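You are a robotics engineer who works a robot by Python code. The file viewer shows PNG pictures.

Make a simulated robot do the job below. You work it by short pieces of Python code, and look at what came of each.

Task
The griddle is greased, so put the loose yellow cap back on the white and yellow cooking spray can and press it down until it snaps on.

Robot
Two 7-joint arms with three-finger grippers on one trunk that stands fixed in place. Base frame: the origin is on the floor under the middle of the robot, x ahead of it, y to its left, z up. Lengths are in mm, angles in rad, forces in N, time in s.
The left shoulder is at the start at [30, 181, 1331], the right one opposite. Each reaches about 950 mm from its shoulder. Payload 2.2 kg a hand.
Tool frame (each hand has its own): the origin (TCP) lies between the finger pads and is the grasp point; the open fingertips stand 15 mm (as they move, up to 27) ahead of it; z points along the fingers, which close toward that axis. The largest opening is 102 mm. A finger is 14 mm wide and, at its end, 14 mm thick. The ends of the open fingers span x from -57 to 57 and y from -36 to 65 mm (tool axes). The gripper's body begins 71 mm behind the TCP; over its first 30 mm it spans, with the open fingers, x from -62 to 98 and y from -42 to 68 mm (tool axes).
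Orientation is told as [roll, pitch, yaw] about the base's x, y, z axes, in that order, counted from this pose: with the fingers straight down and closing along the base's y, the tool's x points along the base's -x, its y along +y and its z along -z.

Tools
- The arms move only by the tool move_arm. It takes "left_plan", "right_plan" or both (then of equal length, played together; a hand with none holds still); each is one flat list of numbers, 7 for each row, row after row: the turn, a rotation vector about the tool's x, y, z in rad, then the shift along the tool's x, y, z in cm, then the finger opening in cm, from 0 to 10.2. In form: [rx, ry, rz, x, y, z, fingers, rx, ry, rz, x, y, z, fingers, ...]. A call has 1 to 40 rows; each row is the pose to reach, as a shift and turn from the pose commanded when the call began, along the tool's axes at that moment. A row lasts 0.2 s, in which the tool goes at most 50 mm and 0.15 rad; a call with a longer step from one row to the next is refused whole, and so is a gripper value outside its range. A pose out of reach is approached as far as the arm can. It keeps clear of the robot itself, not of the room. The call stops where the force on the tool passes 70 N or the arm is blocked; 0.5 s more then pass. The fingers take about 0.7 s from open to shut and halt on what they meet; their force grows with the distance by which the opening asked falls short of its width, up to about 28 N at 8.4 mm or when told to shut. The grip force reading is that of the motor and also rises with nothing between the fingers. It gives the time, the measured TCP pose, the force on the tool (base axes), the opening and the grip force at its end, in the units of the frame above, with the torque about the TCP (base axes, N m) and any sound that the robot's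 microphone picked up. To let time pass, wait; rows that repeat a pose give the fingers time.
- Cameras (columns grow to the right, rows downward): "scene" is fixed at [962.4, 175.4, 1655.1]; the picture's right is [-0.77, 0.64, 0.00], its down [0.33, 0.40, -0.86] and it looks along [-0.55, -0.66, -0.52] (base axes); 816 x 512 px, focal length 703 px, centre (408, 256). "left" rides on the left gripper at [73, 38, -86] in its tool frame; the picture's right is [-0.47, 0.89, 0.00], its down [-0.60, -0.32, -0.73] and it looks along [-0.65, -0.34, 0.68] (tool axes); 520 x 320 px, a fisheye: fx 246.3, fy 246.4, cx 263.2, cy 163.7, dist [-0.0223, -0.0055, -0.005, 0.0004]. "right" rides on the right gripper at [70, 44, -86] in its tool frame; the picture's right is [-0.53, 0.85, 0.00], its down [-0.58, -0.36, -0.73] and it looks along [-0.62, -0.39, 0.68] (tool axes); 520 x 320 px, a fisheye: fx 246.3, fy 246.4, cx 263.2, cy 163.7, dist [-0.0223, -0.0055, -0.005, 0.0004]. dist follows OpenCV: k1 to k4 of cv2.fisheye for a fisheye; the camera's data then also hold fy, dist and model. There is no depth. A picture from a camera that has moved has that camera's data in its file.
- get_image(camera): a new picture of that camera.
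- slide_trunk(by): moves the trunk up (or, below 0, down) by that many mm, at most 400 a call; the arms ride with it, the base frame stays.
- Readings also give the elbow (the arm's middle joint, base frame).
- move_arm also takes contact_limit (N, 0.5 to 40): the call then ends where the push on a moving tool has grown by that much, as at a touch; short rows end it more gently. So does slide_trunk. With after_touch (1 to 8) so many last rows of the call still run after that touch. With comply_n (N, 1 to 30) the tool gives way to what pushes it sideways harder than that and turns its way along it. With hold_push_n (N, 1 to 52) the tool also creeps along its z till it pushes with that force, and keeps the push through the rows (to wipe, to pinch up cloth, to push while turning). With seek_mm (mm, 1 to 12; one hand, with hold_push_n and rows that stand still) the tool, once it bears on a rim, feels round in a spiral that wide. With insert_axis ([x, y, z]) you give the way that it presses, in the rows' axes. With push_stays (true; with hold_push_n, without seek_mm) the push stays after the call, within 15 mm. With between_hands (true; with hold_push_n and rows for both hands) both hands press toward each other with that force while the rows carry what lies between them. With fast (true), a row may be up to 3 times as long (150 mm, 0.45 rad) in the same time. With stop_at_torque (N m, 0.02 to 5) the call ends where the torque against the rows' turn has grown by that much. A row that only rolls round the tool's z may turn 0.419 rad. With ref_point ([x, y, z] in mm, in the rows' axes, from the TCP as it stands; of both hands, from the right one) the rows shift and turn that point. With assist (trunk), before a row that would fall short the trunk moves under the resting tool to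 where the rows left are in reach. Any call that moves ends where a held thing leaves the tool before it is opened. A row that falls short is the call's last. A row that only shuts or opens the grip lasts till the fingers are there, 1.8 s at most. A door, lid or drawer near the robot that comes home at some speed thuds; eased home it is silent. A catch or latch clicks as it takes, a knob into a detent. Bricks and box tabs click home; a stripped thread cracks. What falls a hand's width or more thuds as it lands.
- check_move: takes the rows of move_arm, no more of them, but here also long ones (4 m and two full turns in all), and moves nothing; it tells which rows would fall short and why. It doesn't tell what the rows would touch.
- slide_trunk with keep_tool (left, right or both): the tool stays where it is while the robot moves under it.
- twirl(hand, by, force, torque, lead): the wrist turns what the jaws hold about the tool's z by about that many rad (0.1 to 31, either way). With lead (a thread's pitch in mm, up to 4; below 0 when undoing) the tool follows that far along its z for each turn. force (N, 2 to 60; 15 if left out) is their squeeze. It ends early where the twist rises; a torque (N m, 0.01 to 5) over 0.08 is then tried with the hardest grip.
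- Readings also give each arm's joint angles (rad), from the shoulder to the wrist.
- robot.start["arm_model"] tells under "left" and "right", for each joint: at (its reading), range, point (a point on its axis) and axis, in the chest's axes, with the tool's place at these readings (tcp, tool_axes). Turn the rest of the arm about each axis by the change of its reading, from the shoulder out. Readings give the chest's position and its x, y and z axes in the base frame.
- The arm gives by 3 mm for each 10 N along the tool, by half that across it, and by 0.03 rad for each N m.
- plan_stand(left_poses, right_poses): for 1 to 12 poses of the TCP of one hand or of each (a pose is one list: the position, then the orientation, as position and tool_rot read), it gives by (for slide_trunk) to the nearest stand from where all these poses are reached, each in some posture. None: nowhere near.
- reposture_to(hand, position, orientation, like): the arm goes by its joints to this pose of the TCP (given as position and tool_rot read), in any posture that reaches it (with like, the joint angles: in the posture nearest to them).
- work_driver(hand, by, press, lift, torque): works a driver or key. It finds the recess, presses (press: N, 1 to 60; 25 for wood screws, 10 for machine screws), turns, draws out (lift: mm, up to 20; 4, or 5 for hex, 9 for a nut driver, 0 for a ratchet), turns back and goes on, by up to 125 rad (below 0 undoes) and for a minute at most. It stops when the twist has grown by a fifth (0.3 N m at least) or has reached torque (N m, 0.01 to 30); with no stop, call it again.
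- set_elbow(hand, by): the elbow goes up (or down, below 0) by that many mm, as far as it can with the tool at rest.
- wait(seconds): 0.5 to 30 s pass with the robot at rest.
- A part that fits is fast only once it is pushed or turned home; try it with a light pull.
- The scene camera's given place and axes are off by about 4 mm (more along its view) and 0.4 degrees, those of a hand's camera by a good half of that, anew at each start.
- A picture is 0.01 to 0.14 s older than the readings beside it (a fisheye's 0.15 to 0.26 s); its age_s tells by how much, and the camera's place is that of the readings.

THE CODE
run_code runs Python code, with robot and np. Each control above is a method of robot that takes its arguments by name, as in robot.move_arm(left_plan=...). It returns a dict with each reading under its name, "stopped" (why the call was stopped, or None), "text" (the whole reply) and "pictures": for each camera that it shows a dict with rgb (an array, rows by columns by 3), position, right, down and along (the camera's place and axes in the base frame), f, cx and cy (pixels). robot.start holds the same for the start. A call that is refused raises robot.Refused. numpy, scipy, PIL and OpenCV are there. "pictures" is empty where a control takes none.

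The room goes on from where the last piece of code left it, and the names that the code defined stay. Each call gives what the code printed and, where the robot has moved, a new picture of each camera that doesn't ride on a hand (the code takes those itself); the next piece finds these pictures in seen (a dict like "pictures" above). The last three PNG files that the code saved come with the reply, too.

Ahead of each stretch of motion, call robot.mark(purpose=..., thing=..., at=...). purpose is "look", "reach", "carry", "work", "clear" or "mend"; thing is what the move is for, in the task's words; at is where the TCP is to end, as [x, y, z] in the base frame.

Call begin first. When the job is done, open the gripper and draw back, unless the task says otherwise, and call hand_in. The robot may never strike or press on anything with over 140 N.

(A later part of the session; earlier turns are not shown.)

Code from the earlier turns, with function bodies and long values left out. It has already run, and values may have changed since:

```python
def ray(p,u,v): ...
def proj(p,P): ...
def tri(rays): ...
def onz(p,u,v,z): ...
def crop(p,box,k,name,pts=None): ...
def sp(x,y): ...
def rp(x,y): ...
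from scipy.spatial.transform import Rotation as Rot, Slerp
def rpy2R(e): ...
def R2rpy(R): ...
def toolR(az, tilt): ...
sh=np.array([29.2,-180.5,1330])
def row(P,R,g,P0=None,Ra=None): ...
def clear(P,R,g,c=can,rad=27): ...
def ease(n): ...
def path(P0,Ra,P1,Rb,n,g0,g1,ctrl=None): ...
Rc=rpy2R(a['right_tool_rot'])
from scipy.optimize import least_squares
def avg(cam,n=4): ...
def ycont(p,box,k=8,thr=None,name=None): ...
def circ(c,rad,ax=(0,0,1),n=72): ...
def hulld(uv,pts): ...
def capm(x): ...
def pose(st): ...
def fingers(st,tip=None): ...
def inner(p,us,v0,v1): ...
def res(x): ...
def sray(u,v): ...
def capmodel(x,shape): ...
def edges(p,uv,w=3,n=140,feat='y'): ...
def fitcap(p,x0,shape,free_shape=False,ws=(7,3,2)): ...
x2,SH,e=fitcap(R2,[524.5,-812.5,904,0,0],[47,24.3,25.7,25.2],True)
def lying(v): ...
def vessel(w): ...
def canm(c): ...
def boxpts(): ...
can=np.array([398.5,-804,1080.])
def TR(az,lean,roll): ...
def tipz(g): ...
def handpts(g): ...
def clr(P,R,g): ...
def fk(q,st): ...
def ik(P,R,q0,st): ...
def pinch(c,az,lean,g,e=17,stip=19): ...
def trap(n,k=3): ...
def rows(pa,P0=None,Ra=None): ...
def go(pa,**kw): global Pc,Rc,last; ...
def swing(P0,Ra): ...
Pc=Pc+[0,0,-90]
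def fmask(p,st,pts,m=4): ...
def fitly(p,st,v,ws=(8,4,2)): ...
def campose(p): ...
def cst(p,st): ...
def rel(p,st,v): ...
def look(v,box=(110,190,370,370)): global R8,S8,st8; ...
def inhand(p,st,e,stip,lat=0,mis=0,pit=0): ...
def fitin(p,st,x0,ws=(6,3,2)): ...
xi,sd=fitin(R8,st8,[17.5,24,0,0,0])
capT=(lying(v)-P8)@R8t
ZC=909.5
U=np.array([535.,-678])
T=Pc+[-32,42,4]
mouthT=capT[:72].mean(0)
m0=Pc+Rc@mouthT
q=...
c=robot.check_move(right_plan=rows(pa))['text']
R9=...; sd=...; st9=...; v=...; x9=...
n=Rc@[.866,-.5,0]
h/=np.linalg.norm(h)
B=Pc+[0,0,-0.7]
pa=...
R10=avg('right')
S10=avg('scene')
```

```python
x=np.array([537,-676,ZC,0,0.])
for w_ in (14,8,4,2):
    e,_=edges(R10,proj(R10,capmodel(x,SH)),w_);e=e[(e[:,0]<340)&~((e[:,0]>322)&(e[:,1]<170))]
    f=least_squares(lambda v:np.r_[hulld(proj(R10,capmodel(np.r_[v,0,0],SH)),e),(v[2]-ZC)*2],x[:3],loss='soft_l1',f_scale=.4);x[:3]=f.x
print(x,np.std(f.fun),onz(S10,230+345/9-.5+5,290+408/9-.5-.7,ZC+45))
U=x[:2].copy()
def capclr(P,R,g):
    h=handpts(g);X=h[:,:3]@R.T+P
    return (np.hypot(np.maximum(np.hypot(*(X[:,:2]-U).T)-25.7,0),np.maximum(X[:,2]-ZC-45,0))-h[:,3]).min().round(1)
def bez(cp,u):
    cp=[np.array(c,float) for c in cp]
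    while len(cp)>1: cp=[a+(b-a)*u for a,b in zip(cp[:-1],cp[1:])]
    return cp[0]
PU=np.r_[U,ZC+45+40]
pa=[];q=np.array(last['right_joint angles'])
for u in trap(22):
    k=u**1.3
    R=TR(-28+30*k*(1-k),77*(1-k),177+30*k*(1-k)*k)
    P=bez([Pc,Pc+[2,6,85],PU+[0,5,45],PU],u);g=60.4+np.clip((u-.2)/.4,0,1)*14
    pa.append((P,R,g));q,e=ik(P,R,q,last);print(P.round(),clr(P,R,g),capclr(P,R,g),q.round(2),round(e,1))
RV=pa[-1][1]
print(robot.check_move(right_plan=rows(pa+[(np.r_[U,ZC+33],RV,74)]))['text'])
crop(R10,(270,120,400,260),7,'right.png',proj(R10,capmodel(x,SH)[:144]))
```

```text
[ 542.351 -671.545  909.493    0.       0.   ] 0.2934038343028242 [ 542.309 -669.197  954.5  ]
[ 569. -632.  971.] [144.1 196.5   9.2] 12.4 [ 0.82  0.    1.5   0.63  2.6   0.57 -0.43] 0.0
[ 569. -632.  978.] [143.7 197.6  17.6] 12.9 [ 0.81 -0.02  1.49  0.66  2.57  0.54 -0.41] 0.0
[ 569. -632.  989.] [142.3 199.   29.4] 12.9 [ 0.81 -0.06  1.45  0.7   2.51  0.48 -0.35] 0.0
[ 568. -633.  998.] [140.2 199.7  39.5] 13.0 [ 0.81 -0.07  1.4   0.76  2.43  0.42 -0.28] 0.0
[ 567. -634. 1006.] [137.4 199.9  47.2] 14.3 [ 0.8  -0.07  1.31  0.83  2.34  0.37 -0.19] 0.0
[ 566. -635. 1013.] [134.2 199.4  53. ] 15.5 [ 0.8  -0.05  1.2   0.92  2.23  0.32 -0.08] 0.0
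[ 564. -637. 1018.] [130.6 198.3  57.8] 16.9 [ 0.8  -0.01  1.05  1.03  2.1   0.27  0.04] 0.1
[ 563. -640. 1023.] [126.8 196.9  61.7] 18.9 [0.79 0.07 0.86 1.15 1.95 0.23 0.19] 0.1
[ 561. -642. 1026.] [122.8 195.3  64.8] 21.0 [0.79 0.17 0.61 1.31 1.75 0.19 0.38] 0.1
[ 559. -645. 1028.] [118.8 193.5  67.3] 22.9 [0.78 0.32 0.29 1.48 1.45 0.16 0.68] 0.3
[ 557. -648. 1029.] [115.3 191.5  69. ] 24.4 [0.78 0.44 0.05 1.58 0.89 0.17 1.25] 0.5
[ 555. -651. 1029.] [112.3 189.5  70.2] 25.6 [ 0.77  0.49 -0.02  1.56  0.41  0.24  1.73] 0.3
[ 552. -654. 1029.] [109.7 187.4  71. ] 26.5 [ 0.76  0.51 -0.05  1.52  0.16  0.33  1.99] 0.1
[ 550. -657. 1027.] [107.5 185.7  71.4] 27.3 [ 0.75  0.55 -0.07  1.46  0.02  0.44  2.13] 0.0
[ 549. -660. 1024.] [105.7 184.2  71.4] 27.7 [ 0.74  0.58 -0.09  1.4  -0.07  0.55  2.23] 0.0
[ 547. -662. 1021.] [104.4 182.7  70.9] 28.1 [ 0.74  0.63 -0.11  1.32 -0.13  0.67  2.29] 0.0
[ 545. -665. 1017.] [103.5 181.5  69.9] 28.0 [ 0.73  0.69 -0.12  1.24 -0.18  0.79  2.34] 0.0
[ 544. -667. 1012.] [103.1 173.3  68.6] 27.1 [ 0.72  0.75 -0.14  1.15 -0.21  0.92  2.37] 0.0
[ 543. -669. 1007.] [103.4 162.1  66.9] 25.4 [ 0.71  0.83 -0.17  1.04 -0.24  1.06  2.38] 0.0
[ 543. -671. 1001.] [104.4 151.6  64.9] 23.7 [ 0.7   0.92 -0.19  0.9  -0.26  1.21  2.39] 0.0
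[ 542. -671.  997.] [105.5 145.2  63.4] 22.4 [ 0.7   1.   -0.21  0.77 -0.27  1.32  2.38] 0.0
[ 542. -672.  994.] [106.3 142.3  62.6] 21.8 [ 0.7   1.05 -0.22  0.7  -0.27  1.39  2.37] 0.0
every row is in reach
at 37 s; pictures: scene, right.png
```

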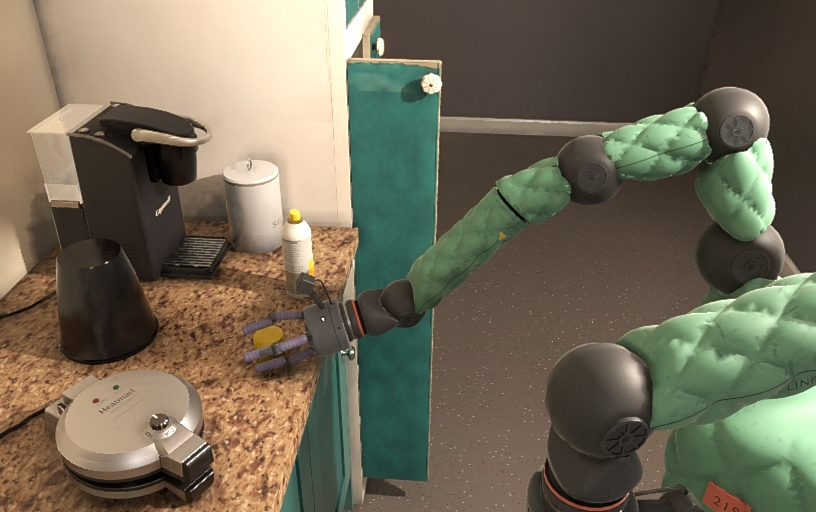

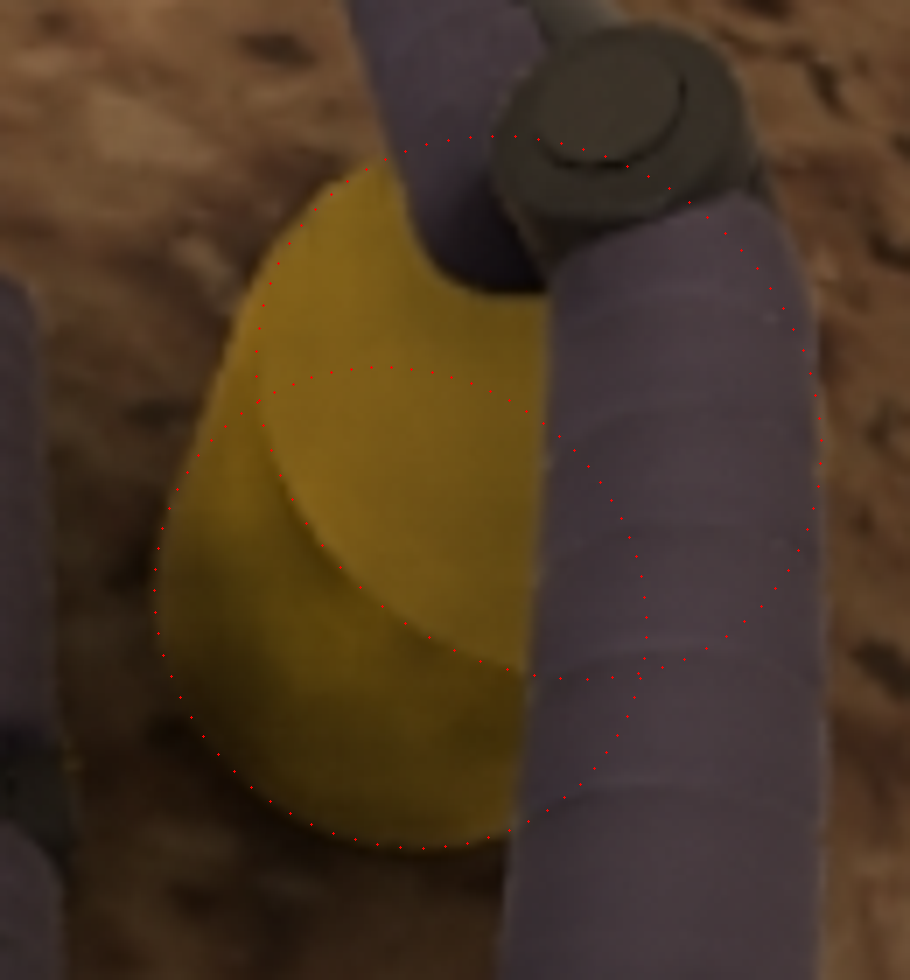

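```python
pa=[];q=np.array(last['right_joint angles']);qs=[q]
for u in trap(21):
    k=u**1.3
    R=TR(-28+75*k*(1-k),77*(1-k),177+75*k*(1-k)*k)
    P=bez([Pc,Pc+[2,6,85],PU+[0,5,45],PU],u);g=60.4+np.clip((u-.2)/.4,0,1)*14
    pa.append((P,R,g));q,e=ik(P,R,q,last);qs.append(q)
print(np.abs(np.diff(qs,axis=0)).max(0),min(capclr(*p) for p in pa),np.min([clr(*p) for p in pa],axis=0))
c=robot.check_move(right_plan=rows(pa))['text'];print(c)
assert 'every row' in c and min(capclr(*p) for p in pa)>9
robot.mark(purpose='mend',thing='yellow cap',at=[float(U[0]),float(U[1]),ZC+36])
go(pa)
R11=avg('right');S11=avg('scene');st11=last
x11,_,e=fitcap(R11,np.r_[U,ZC,0,0],SH,ws=(10,5,2));print(x11,e,campose(R11)[0])
crop(R11,(0,0,520,320),2,'right.png',proj(R11,capmodel(x11,SH)[:144]))
```

```text
[0.016 0.105 0.178 0.122 0.278 0.147 0.282] 12.2 [ 97.5 142.3   9.4]
every row is in reach
clock: 42.2
right_position: [543.3, -672.7, 994.2]
right_tool_rot: [-0.003, 0.0, -3.051]
right_force: [0.3, 0.2, 1.0]
right_ft_torque: [-0.02, 0.01, 0.01]
right_gripper_width: 72.0
right_gripper_force: 0.1
right_joint angles: [0.702, 0.979, -0.117, 0.672, -0.267, 1.379, 2.368]
right_elbow: [274.8, -442.4, 1253.2]
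right joints allow a turn about the tool's z of: [0.524, -5.236]
trunk travel left (down, up): [-224.0, 316.0]
chest position: [4.8, -2.8, 1139.2]
cmd [ 542.4 -671.5  994.5] [ 0.     0.    -3.054]
[ 538.9   -670.201  906.704   -0.001    0.002] 0.23771601342643608 [ 543.943 -673.108  993.411]
at 42 s; pictures: scene, right.png
```

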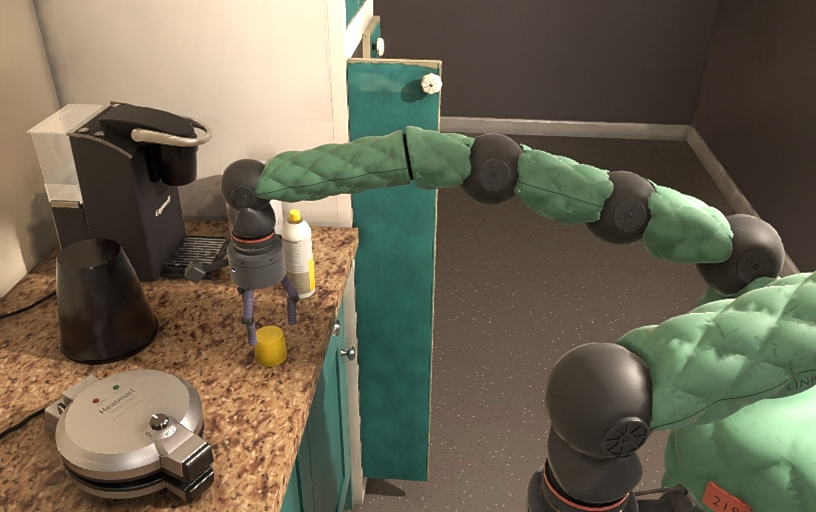

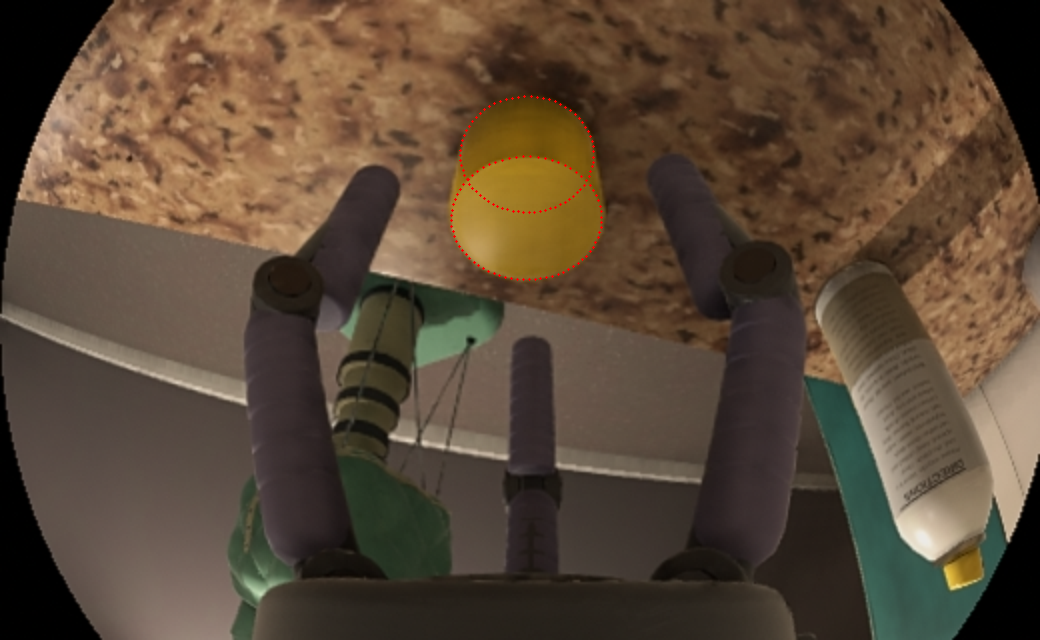

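```python
T=np.array([539.5,-669.8,943.5])
robot.mark(purpose='reach',thing='yellow cap',at=[540.5,-671,943.5])
pa=path(Pc,Rc,T,Rc,6,74.4,68,ctrl=[T+[0,0,30]])+[(T,Rc,60),(T,Rc,54),(T,Rc,48)]
print(robot.check_move(right_plan=rows(pa))['text'])
go(pa)
R12=avg('right');S12=avg('scene');st12=last
x12,_,e=fitcap(R12,np.r_[540.5,-671,908,0,0],SH,ws=(8,4,2));P,R=campose(R12);print(x12,e,P,x12[:3]-P)
crop(R12,(130,40,420,300),4,'right.png',proj(R12,capmodel(x12,SH)[:144]))
crop(S12,(220,280,330,380),9,'sc.png')
```

```text
every row is in reach
clock: 45.2
right_position: [540.4, -669.8, 943.3]
right_tool_rot: [-0.003, -0.002, -3.051]
right_force: [0.6, 0.1, 0.0]
right_mean force: [0.04, 0.11, 0.11]
right_ft_torque: [-0.02, -0.01, -0.01]
right_gripper_width: 48.1
right_gripper_force: 4.0
right_joint angles: [0.723, 0.974, -0.061, 0.738, -0.271, 1.264, 2.381]
right_elbow: [275.0, -448.8, 1246.8]
right joints allow a turn about the tool's z of: [0.524, -5.236]
trunk travel left (down, up): [-224.0, 316.0]
chest position: [4.8, -2.8, 1139.2]
cmd [ 539.5 -669.8  943.5] [ 0.     0.    -3.054]
[ 540.636 -669.405  907.513   -0.001    0.002] 0.7108632188691447 [ 541.62  -670.367  943.293] [ -0.983   0.962 -35.78 ]
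at 45 s; pictures: scene, right.png, sc.png
```

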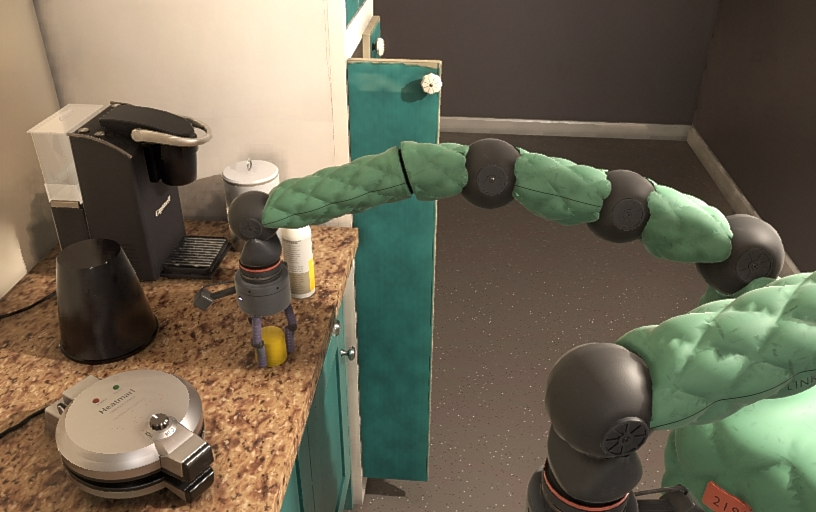

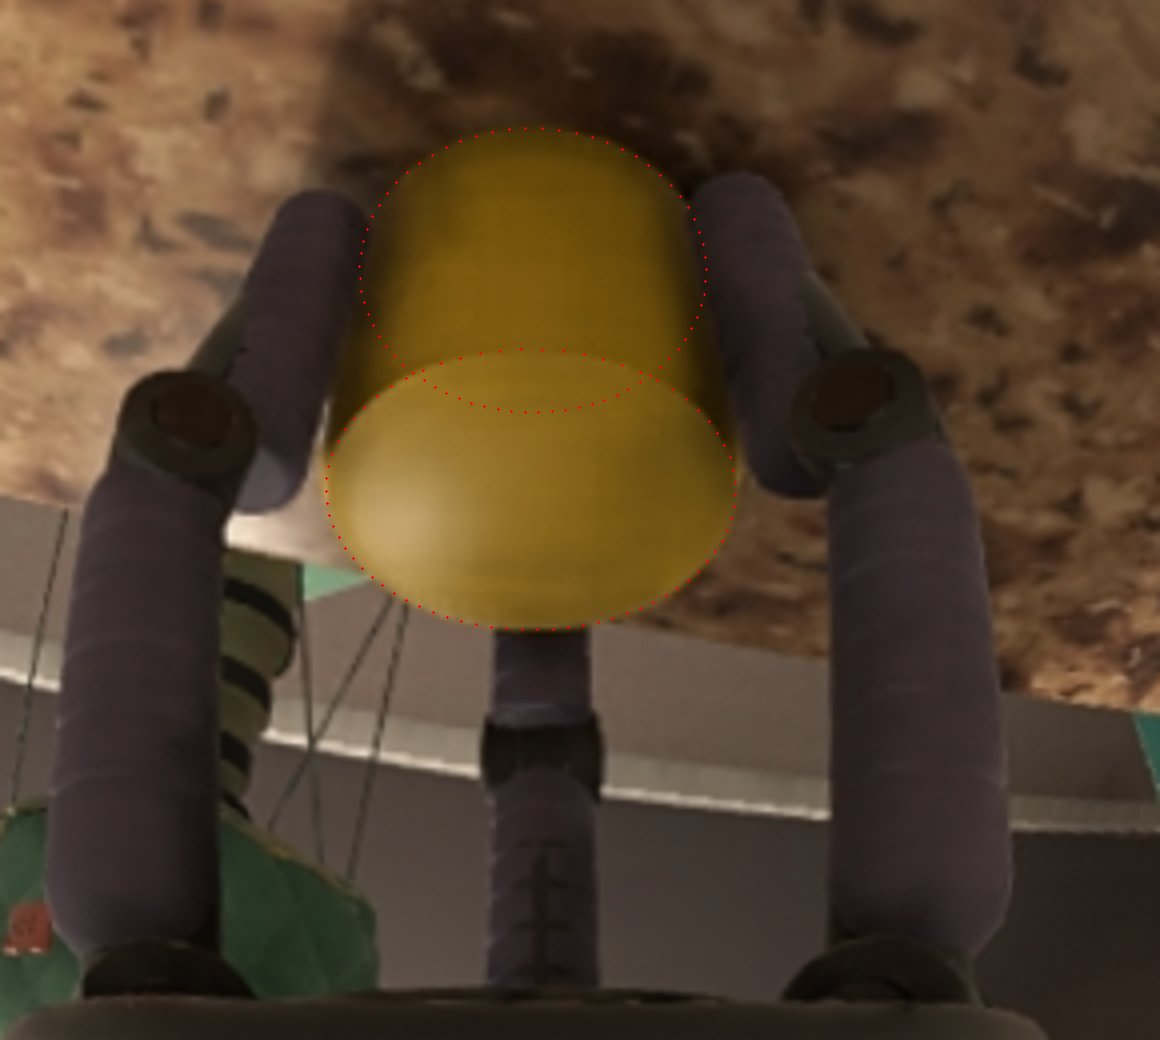

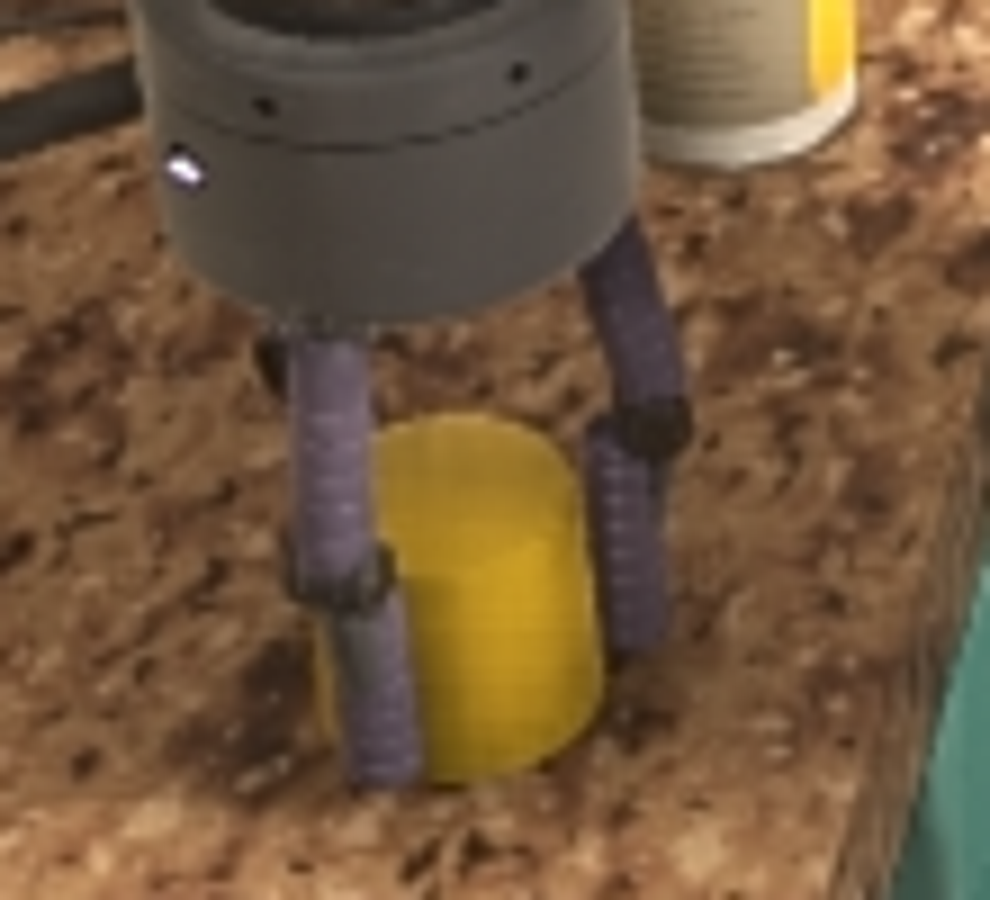

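```python
robot.mark(purpose='carry',thing='yellow cap',at=[398.5,-804,1080])
G=44.8
go([(Pc,Rc,G),(Pc+[0,0,1],Rc,G),(Pc+[0,0,5],Rc,G),(Pc+[0,0,9],Rc,G),(Pc+[0,0,10],Rc,G)])
R13=avg('right');st13=last
x13,_,e=fitcap(R13,x12+[0,0,10,0,0],SH,ws=(8,4,2));P,R=campose(R13);print(x13,e,P,x13[:3]-P)
stv=dict(last);stv['chest position']=np.array(last['chest position'])+[0,0,180]
azn=np.arctan2(*(can-sh)[[1,0]]);axn=np.cross([0,0,-1.],[np.cos(azn),np.sin(azn),0])
for lean in (0,1,2,3):
  R=Rot.from_rotvec(axn*np.radians(lean)).as_matrix()@Rc
  for z in (1132,1065):
    P=np.r_[can[:2],z-35.5]-R[:,2]*35.5
    q,e=ik(P,R,np.array(last['right_joint angles']),stv)
    print(lean,z,q.round(2),round(e,1),robot.check_move(right_plan=row(P-[0,0,180],R,G))['text'][:100])
```

```text
clock: 46.7
right_position: [541.0, -672.0, 951.8]
right_tool_rot: [-0.004, -0.002, -3.051]
right_force: [0.9, -0.2, 0.0]
right_ft_torque: [0.0, -0.02, 0.02]
right_gripper_width: 47.4
right_gripper_force: 14.6
right_joint angles: [0.719, 0.972, -0.07, 0.726, -0.269, 1.285, 2.377]
right_elbow: [273.0, -449.4, 1248.4]
right joints allow a turn about the tool's z of: [0.524, -5.236]
trunk travel left (down, up): [-224.0, 316.0]
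chest position: [4.7, -2.8, 1139.2]
cmd [ 539.5 -669.8  953.5] [ 0.     0.    -3.054]
[ 540.683 -670.994  916.489   -0.001    0.002] 0.8242179713633313 [ 541.709 -671.997  952.377] [ -1.026   1.003 -35.889]
0 1132 [ 1.    1.13 -0.17  0.45 -0.19  1.44  2.05] 0.2 every row is in reach
0 1065 [ 1.02  1.2  -0.15  0.46 -0.19  1.34  2.05] 0.2 every row is in reach
1 1132 [ 1.    1.06 -0.15  0.55 -0.19  1.37  2.06] 0.1 every row is in reach
1 1065 [ 1.02  1.14 -0.12  0.54 -0.19  1.27  2.07] 0.1 every row is in reach
2 1132 [ 1.    1.01 -0.12  0.62 -0.19  1.31  2.07] 0.0 every row is in reach
2 1065 [ 1.02  1.09 -0.1   0.61 -0.19  1.21  2.07] 0.0 every row is in reach
3 1132 [ 1.    0.97 -0.11  0.67 -0.2   1.26  2.08] 0.0 every row is in reach
3 1065 [ 1.02  1.05 -0.07  0.66 -0.2   1.16  2.08] 0.0 every row is in reach
at 47 s; pictures: scene
```

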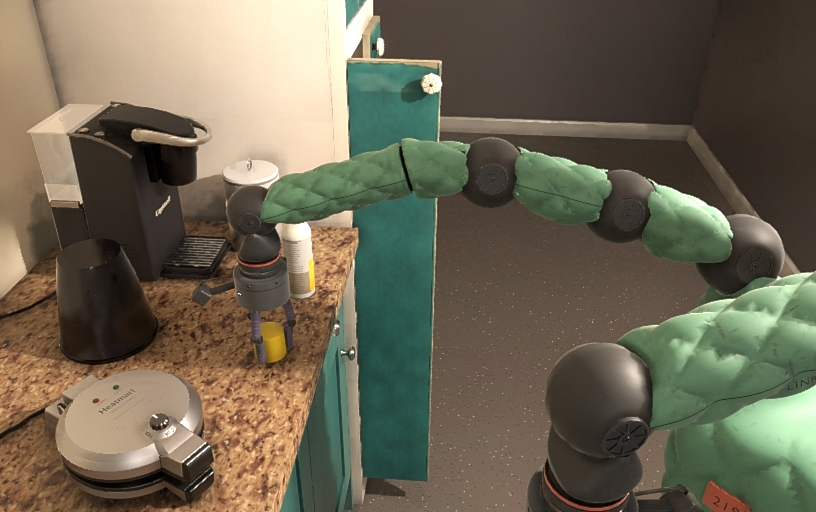

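```python
a=robot.slide_trunk(by=180);print(a['right_position'],a['right_gripper_width'],a['right_gripper_force'],a['stopped'])
assert a['stopped'] is None and a['right_gripper_force']>8 and a['right_position'][2]>1128
Pc=Pc+[0,0,180]
T=np.array([397.5,-803,1130.])
go(path(Pc,Rc,T,Rc,10,G,G,ctrl=[(Pc+T)/2+[0,0,14]]))
R14=avg('right');S14=avg('scene');st14=last
P,R=campose(R14)
x14,_,e=fitcap(R14,np.r_[P+[-1,1,-36],0,0],SH,ws=(4,2));print(x14,e,P,x14[:3]-P)
crop(R14,(190,0,340,150),7,'right.png')
crop(R14,(190,0,340,150),7,'r2.png',np.r_[proj(R14,capmodel(x14,SH)[72:144]),proj(R14,canm(can)[:216])])
crop(S14,(255,160,335,270),9,'sc.png')
```

```text
[539.4, -670.8, 1132.4] 47.4 14.9 None
clock: 52.8
right_position: [399.0, -804.8, 1130.0]
right_tool_rot: [-0.004, -0.002, -3.051]
right_force: [-0.1, 0.3, -0.2]
right_ft_torque: [0.0, 0.03, 0.02]
right_gripper_width: 47.4
right_gripper_force: 15.1
right_joint angles: [1.0, 1.072, -0.148, 0.524, -0.187, 1.398, 2.054]
right_elbow: [210.8, -504.5, 1383.1]
right joints allow a turn about the tool's z of: [0.873, -5.061]
trunk travel left (down, up): [-404.0, 136.0]
chest position: [5.1, -4.1, 1318.9]
cmd [ 397.5 -803.  1130. ] [ 0.     0.    -3.054]
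[ 398.386 -803.013 1094.076    0.022   -0.005] 0.8427434735401221 [ 399.87  -804.158 1130.14 ] [ -1.484   1.145 -36.064]
at 53 s; pictures: scene, right.png, r2.png, sc.png
```

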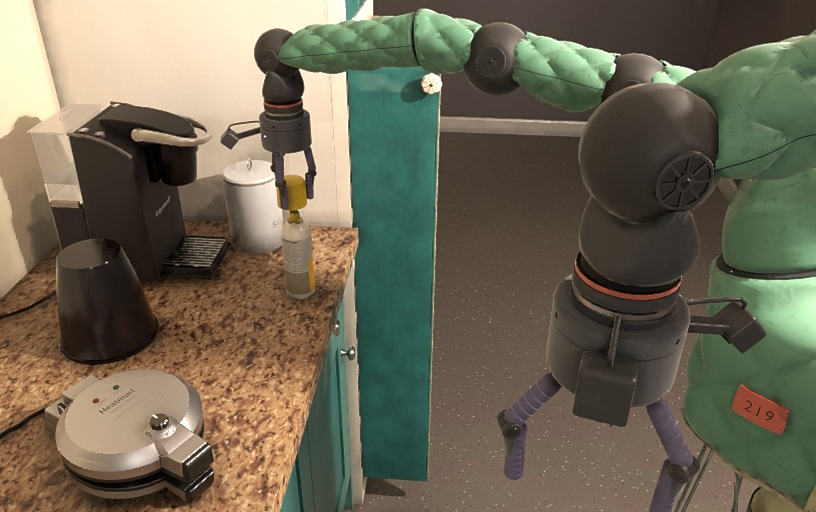

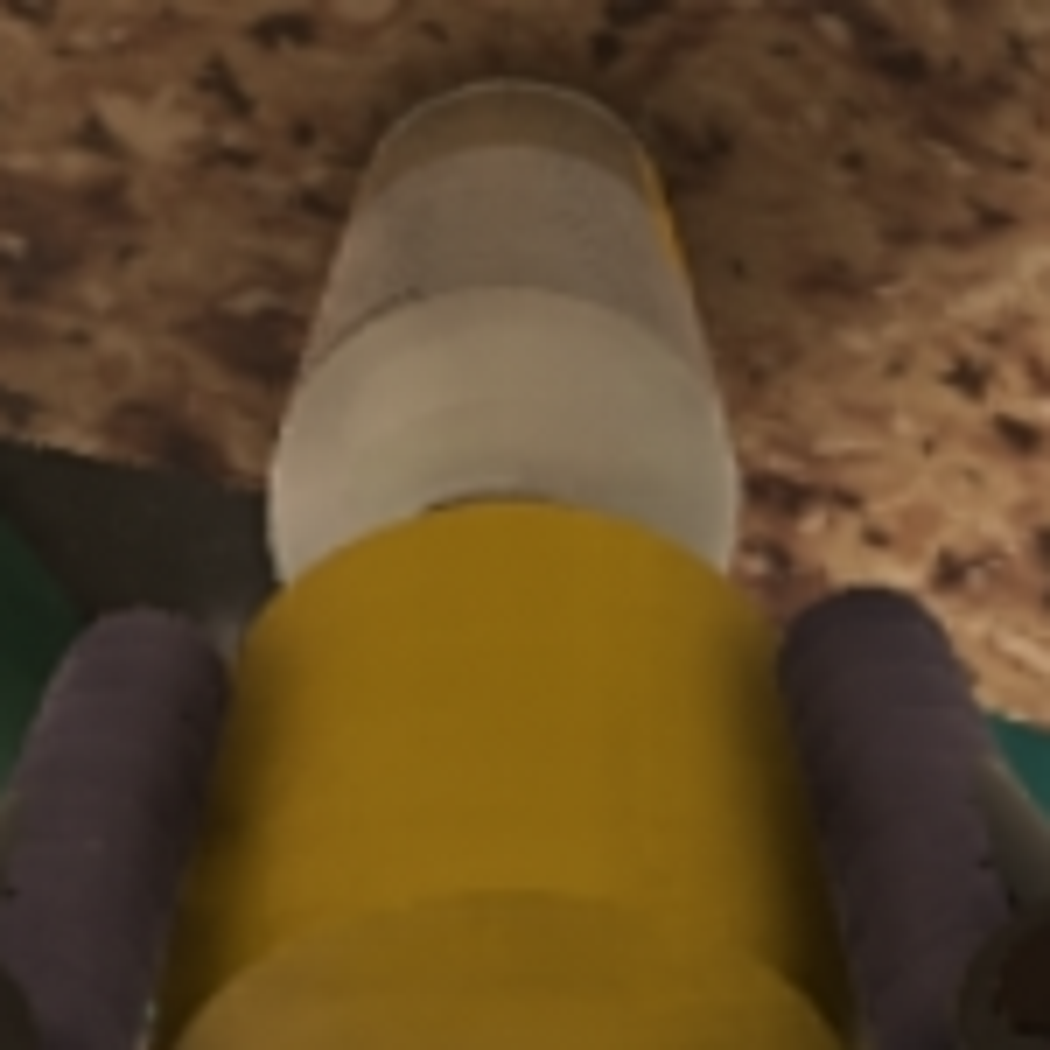

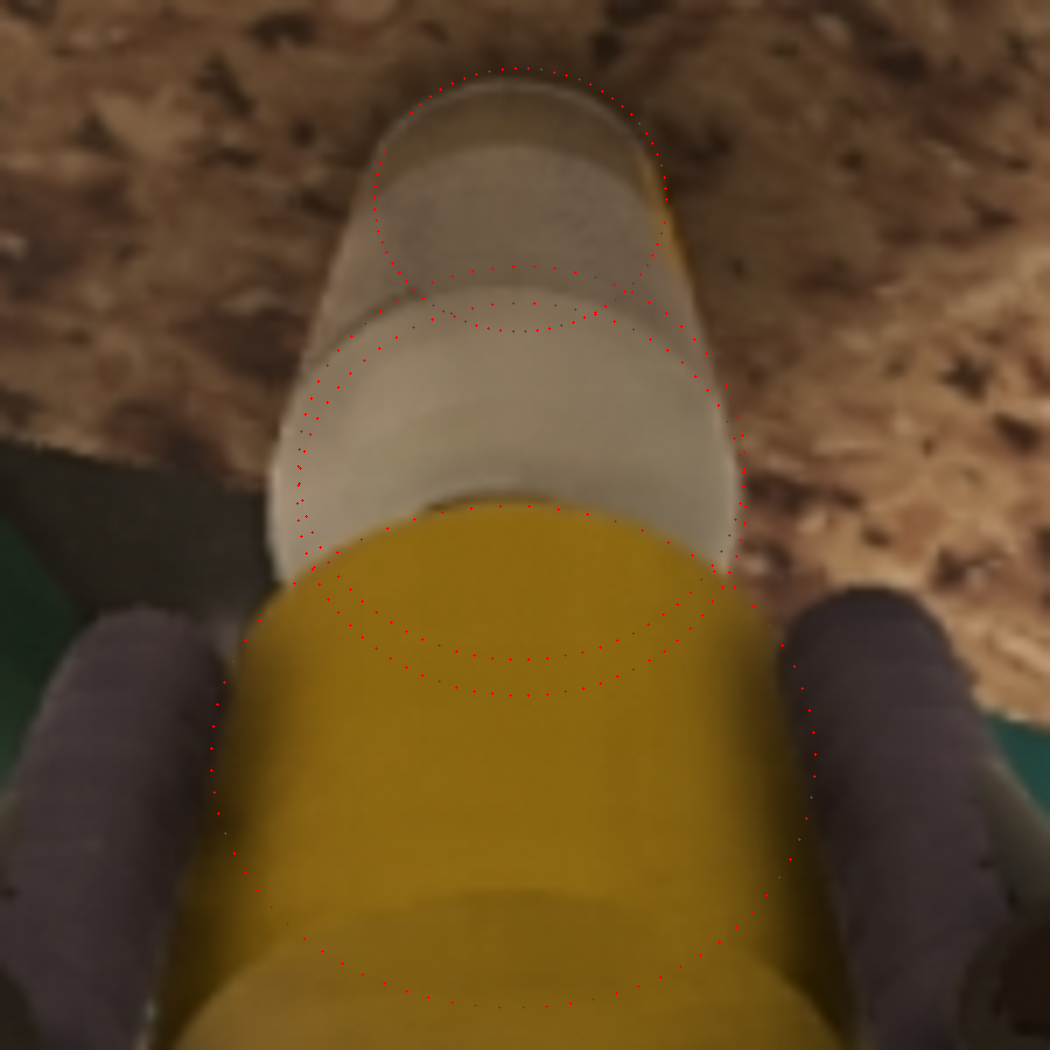

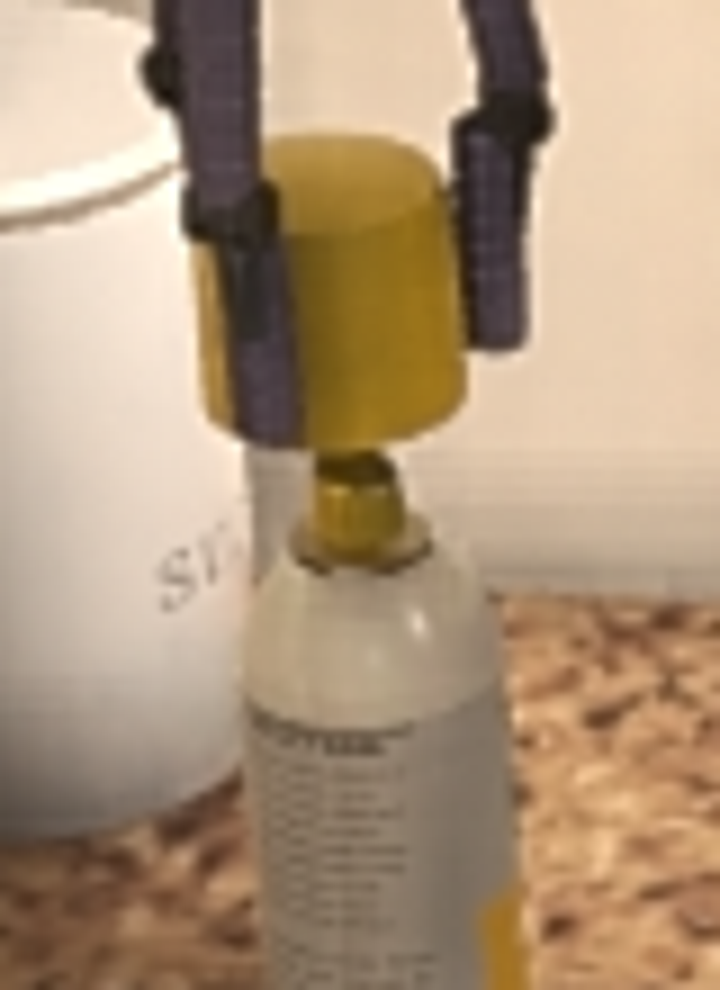

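```python
T=Pc+[-1.9,2.3,-34]
go(path(Pc,Rc,T,Rc,6,G,G,ctrl=[T+[0,0,24]]),contact_limit=4)
R15=avg('right');S15=avg('scene',6);st15=last
P,R=campose(R15);print(P)
x15,_,e=fitcap(R15,np.r_[P+[-1,1,-36],0,0],SH,ws=(4,2));print(x15,e,P,x15[:3]-P)
crop(R15,(190,0,340,150),7,'right.png',np.r_[proj(R15,capmodel(x15,SH)[72:144]),proj(R15,circ([x15[0],x15[1],1040],26.5)),proj(R15,circ([x15[0],x15[1],910],26))])
crop(S15,(260,180,330,270),11,'sc.png')
```

```text
clock: 55.6
right_position: [397.4, -803.4, 1095.3]
right_tool_rot: [-0.004, -0.002, -3.051]
right_force: [-0.6, -0.7, 1.0]
right_ft_torque: [0.01, 0.0, 0.01]
right_gripper_width: 47.4
right_gripper_force: 15.3
right_joint angles: [1.011, 1.068, -0.11, 0.567, -0.187, 1.319, 2.059]
right_elbow: [210.5, -510.0, 1379.1]
right joints allow a turn about the tool's z of: [0.873, -5.061]
trunk travel left (down, up): [-404.0, 136.0]
chest position: [5.4, -4.4, 1318.9]
cmd [ 395.6 -800.7 1096. ] [ 0.     0.    -3.054]
[ 397.493 -802.93  1096.862]
[ 396.124 -801.749 1060.695    0.004    0.001] 0.9569228427853813 [ 397.493 -802.93  1096.862] [ -1.369   1.181 -36.167]
at 56 s; pictures: scene, right.png, sc.png
```

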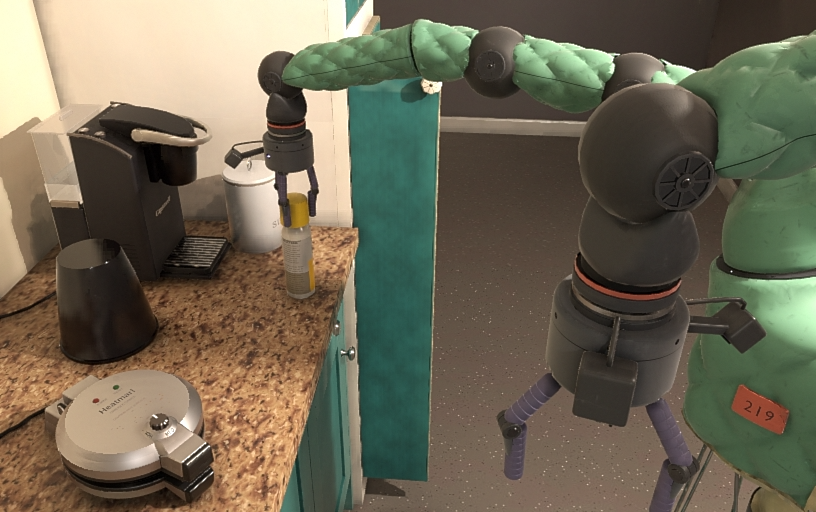

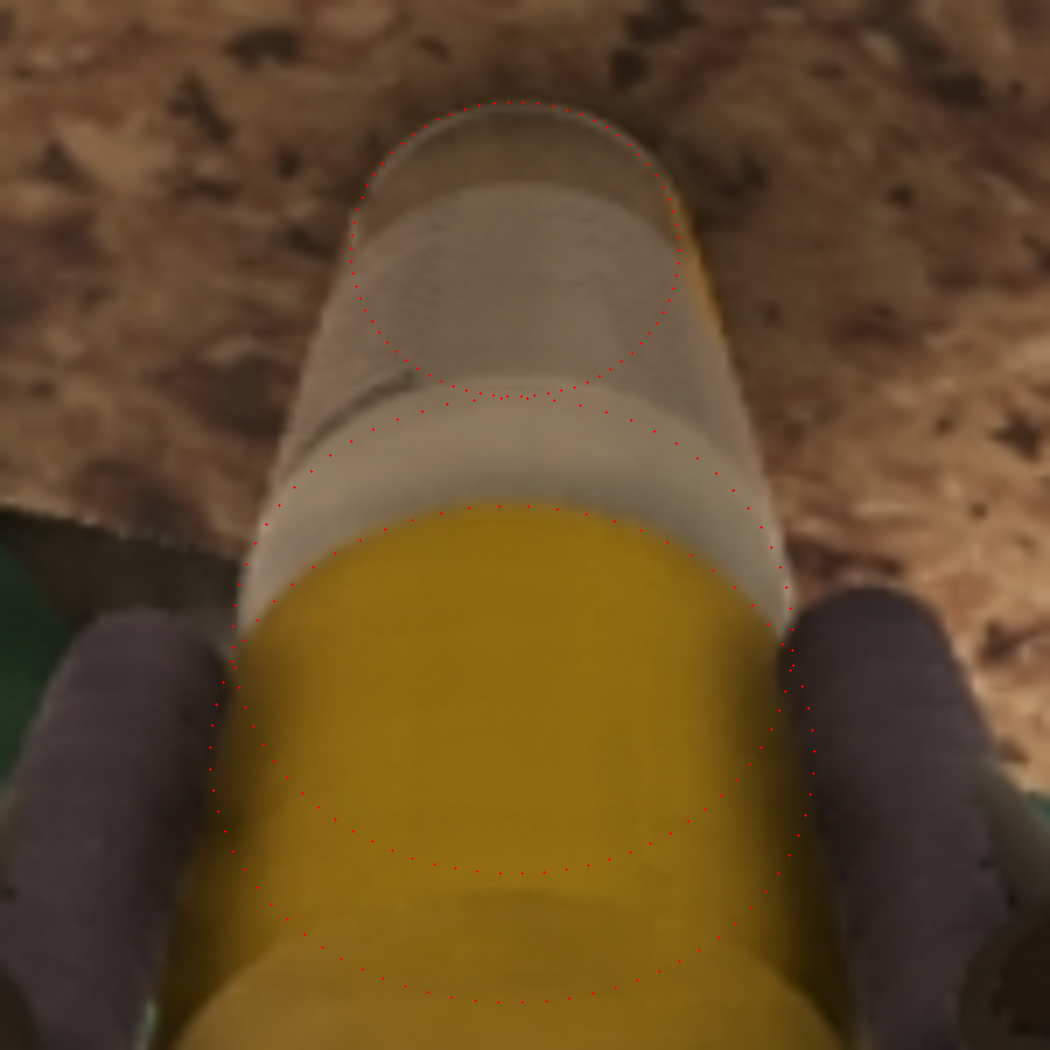

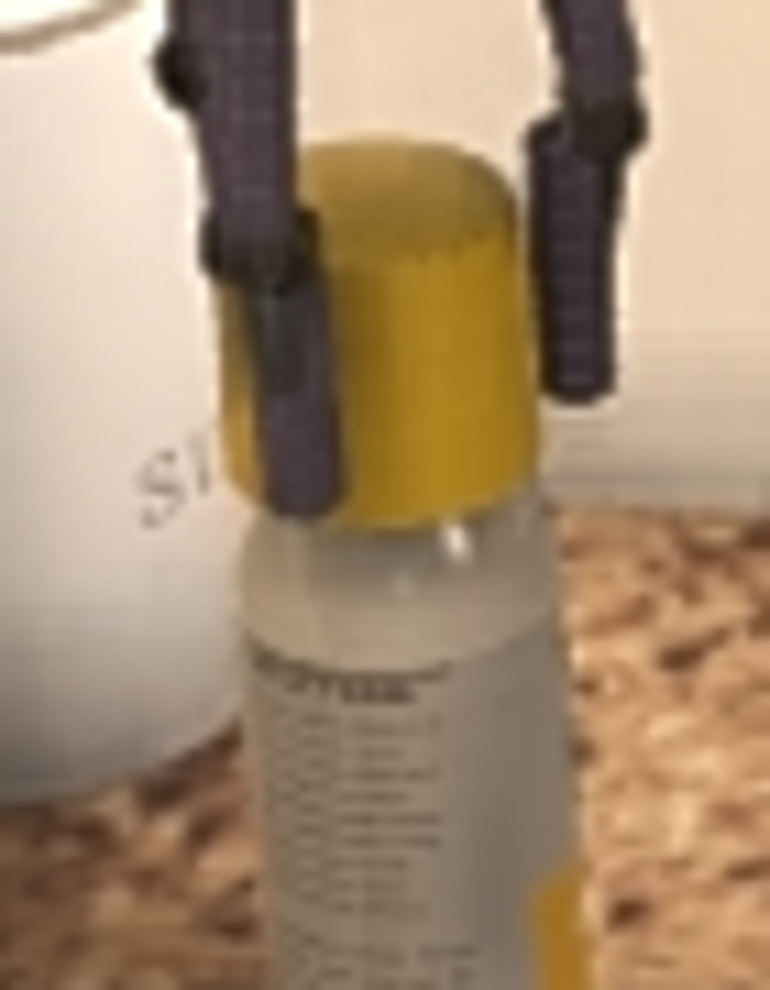

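```python
B=Pc+[-0.4,0.25,0]
go([(B-[0,0,2*i],Rc,G) for i in range(1,15)],contact_limit=5)
def look2():
    global R16,S16
    R16=avg('right');S16=avg('scene',6);P,R=campose(R16)
    x,_,e=fitcap(R16,np.r_[P+[-1,1,-35],0,0],SH,ws=(8,4,2));print(x,e,P,x[:3]-P)
    crop(R16,(170,0,360,220),5,'right.png')
    crop(S16,(255,170,345,305),7,'sc.png')
look2()
```

```text
clock: 58.2
right_position: [395.8, -804.0, 1083.6]
right_tool_rot: [-0.004, -0.002, -3.051]
right_force: [0.1, -0.1, 0.9]
right_ft_torque: [0.0, -0.02, 0.02]
right_gripper_width: 47.4
right_gripper_force: 15.0
right_joint angles: [1.014, 1.08, -0.103, 0.565, -0.187, 1.3, 2.059]
right_elbow: [210.1, -509.9, 1373.5]
right joints allow a turn about the tool's z of: [0.873, -5.061]
trunk travel left (down, up): [-405.0, 135.0]
chest position: [5.2, -4.3, 1318.9]
stopped in row 10 (right hand): the force on the tool changed by as much as was asked; the commanded pose now lies on the row's line, as far along as the tool got
cmd [ 395.8 -804.  1083.6] [-0.004 -0.002 -3.051]
[ 395.621 -802.609 1049.003    0.003    0.   ] 0.9484248554202462 [ 396.953 -803.815 1085.173] [ -1.332   1.205 -36.17 ]
at 58 s; pictures: scene, right.png, sc.png
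```

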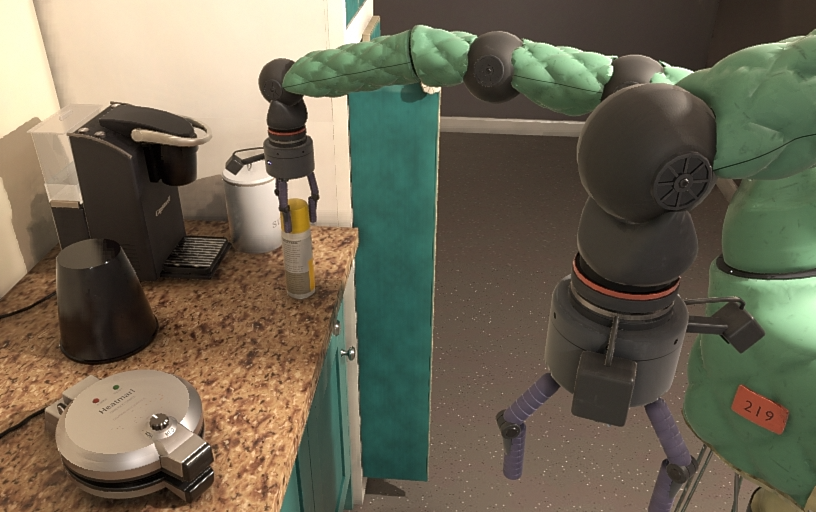

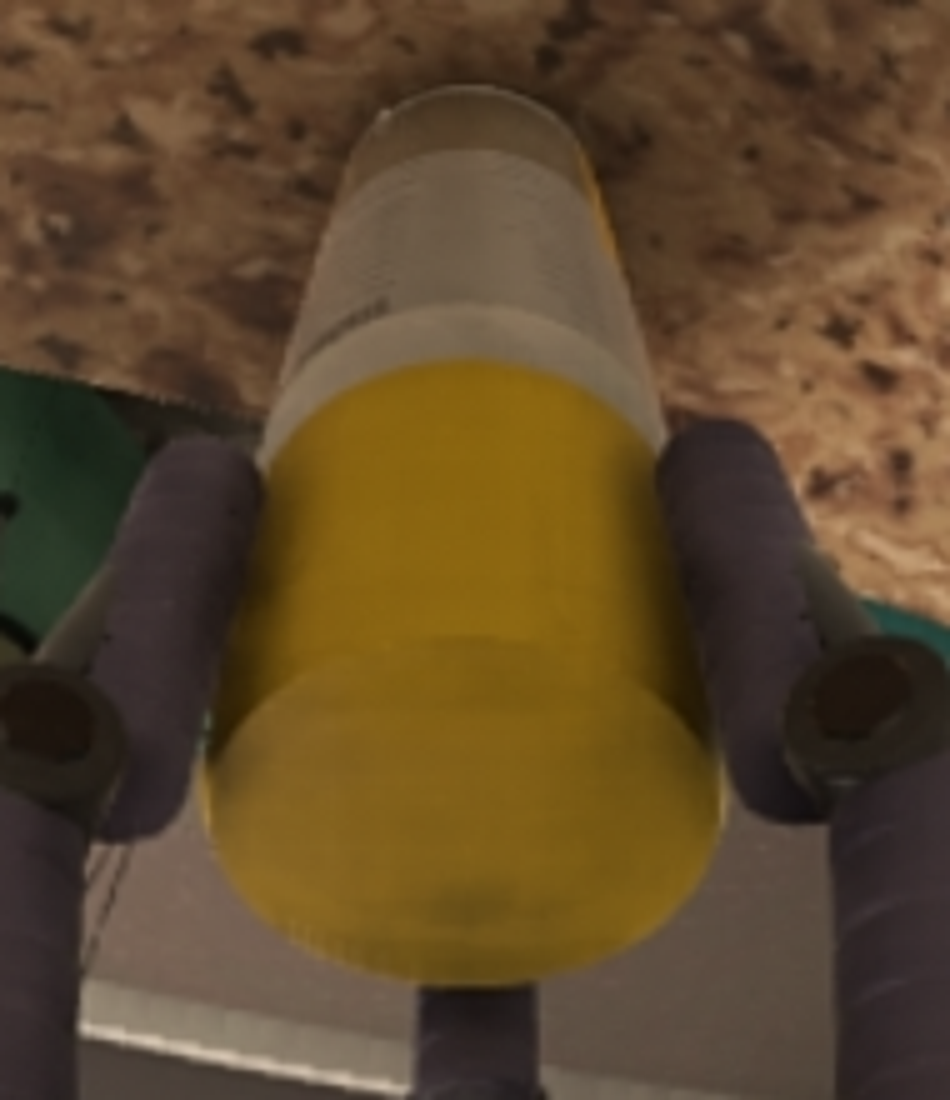

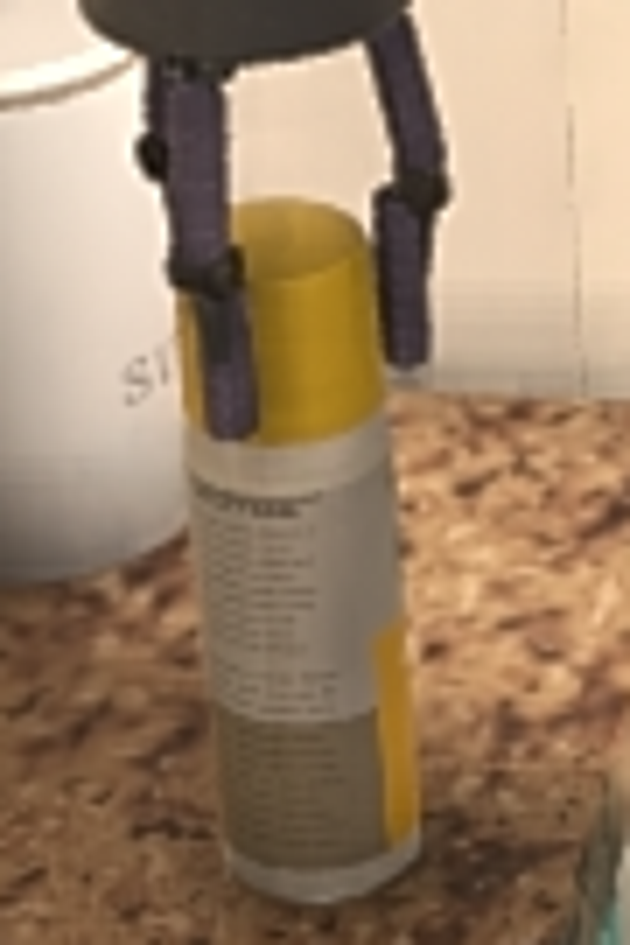

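```python
robot.mark(purpose='work',thing='yellow cap',at=[396.5,-803.5,1079])
G=38;B=Pc.copy()
go([(B,Rc,G)]+[(B-[0,0,1.5*i],Rc,G) for i in range(1,11)],contact_limit=38)
print(last['text'])
look2()
```

```text
clock: 61.0
right_position: [395.9, -803.0, 1082.6]
right_tool_rot: [0.001, 0.004, -3.05]
right_force: [-0.3, 0.6, 20.5]
right_ft_torque: [0.18, 0.04, 0.02]
right_gripper_width: 46.9
right_gripper_force: 26.9
right_joint angles: [1.016, 1.098, -0.106, 0.546, -0.183, 1.302, 2.056]
right_elbow: [209.7, -509.7, 1365.2]
right joints allow a turn about the tool's z of: [0.873, -5.061]
trunk travel left (down, up): [-405.0, 135.0]
chest position: [3.5, -0.4, 1320.2]
heard: snap
cmd [ 395.8 -804.  1068.6] [-0.004 -0.002 -3.051]
clock: 61.0
left_position: [621.4, -18.1, 1276.4]
left_tool_rot: [-0.001, 0.0, -0.002]
left_force: [-0.8, 0.1, 0.7]
left_ft_torque: [0.02, 0.01, 0.0]
left_gripper_width: 99.8
left_gripper_force: 0.1
left_joint angles: [-0.401, 0.901, -0.086, 1.185, -0.333, 1.297, 0.517]
left_elbow: [315.2, 141.2, 1563.3]
right_position: [395.9, -803.0, 1082.6]
right_tool_rot: [0.001, 0.004, -3.05]
right_force: [-0.3, 0.6, 20.5]
right_ft_torque: [0.18, 0.04, 0.02]
right_gripper_width: 46.9
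right_gripper_force: 26.9
right_joint angles: [1.016, 1.098, -0.106, 0.546, -0.183, 1.302, 2.056]
right_elbow: [209.7, -509.7, 1365.2]
right joints allow a turn about the tool's z of: [0.873, -5.061]
trunk travel left (down, up): [-405.0, 135.0]
chest position: [3.5, -0.4, 1320.2]
chest axes: [[1.0, 0.0, -0.0023], [0.0, 1.0, 0.0005], [0.0023, -0.0005, 1.0]]
heard: snap
[ 396.568 -802.789 1045.466    0.002    0.003] 0.9674258665233753 [ 397.792 -803.857 1081.647] [ -1.224   1.068 -36.181]
at 61 s; pictures: scene, right.png, sc.png
```

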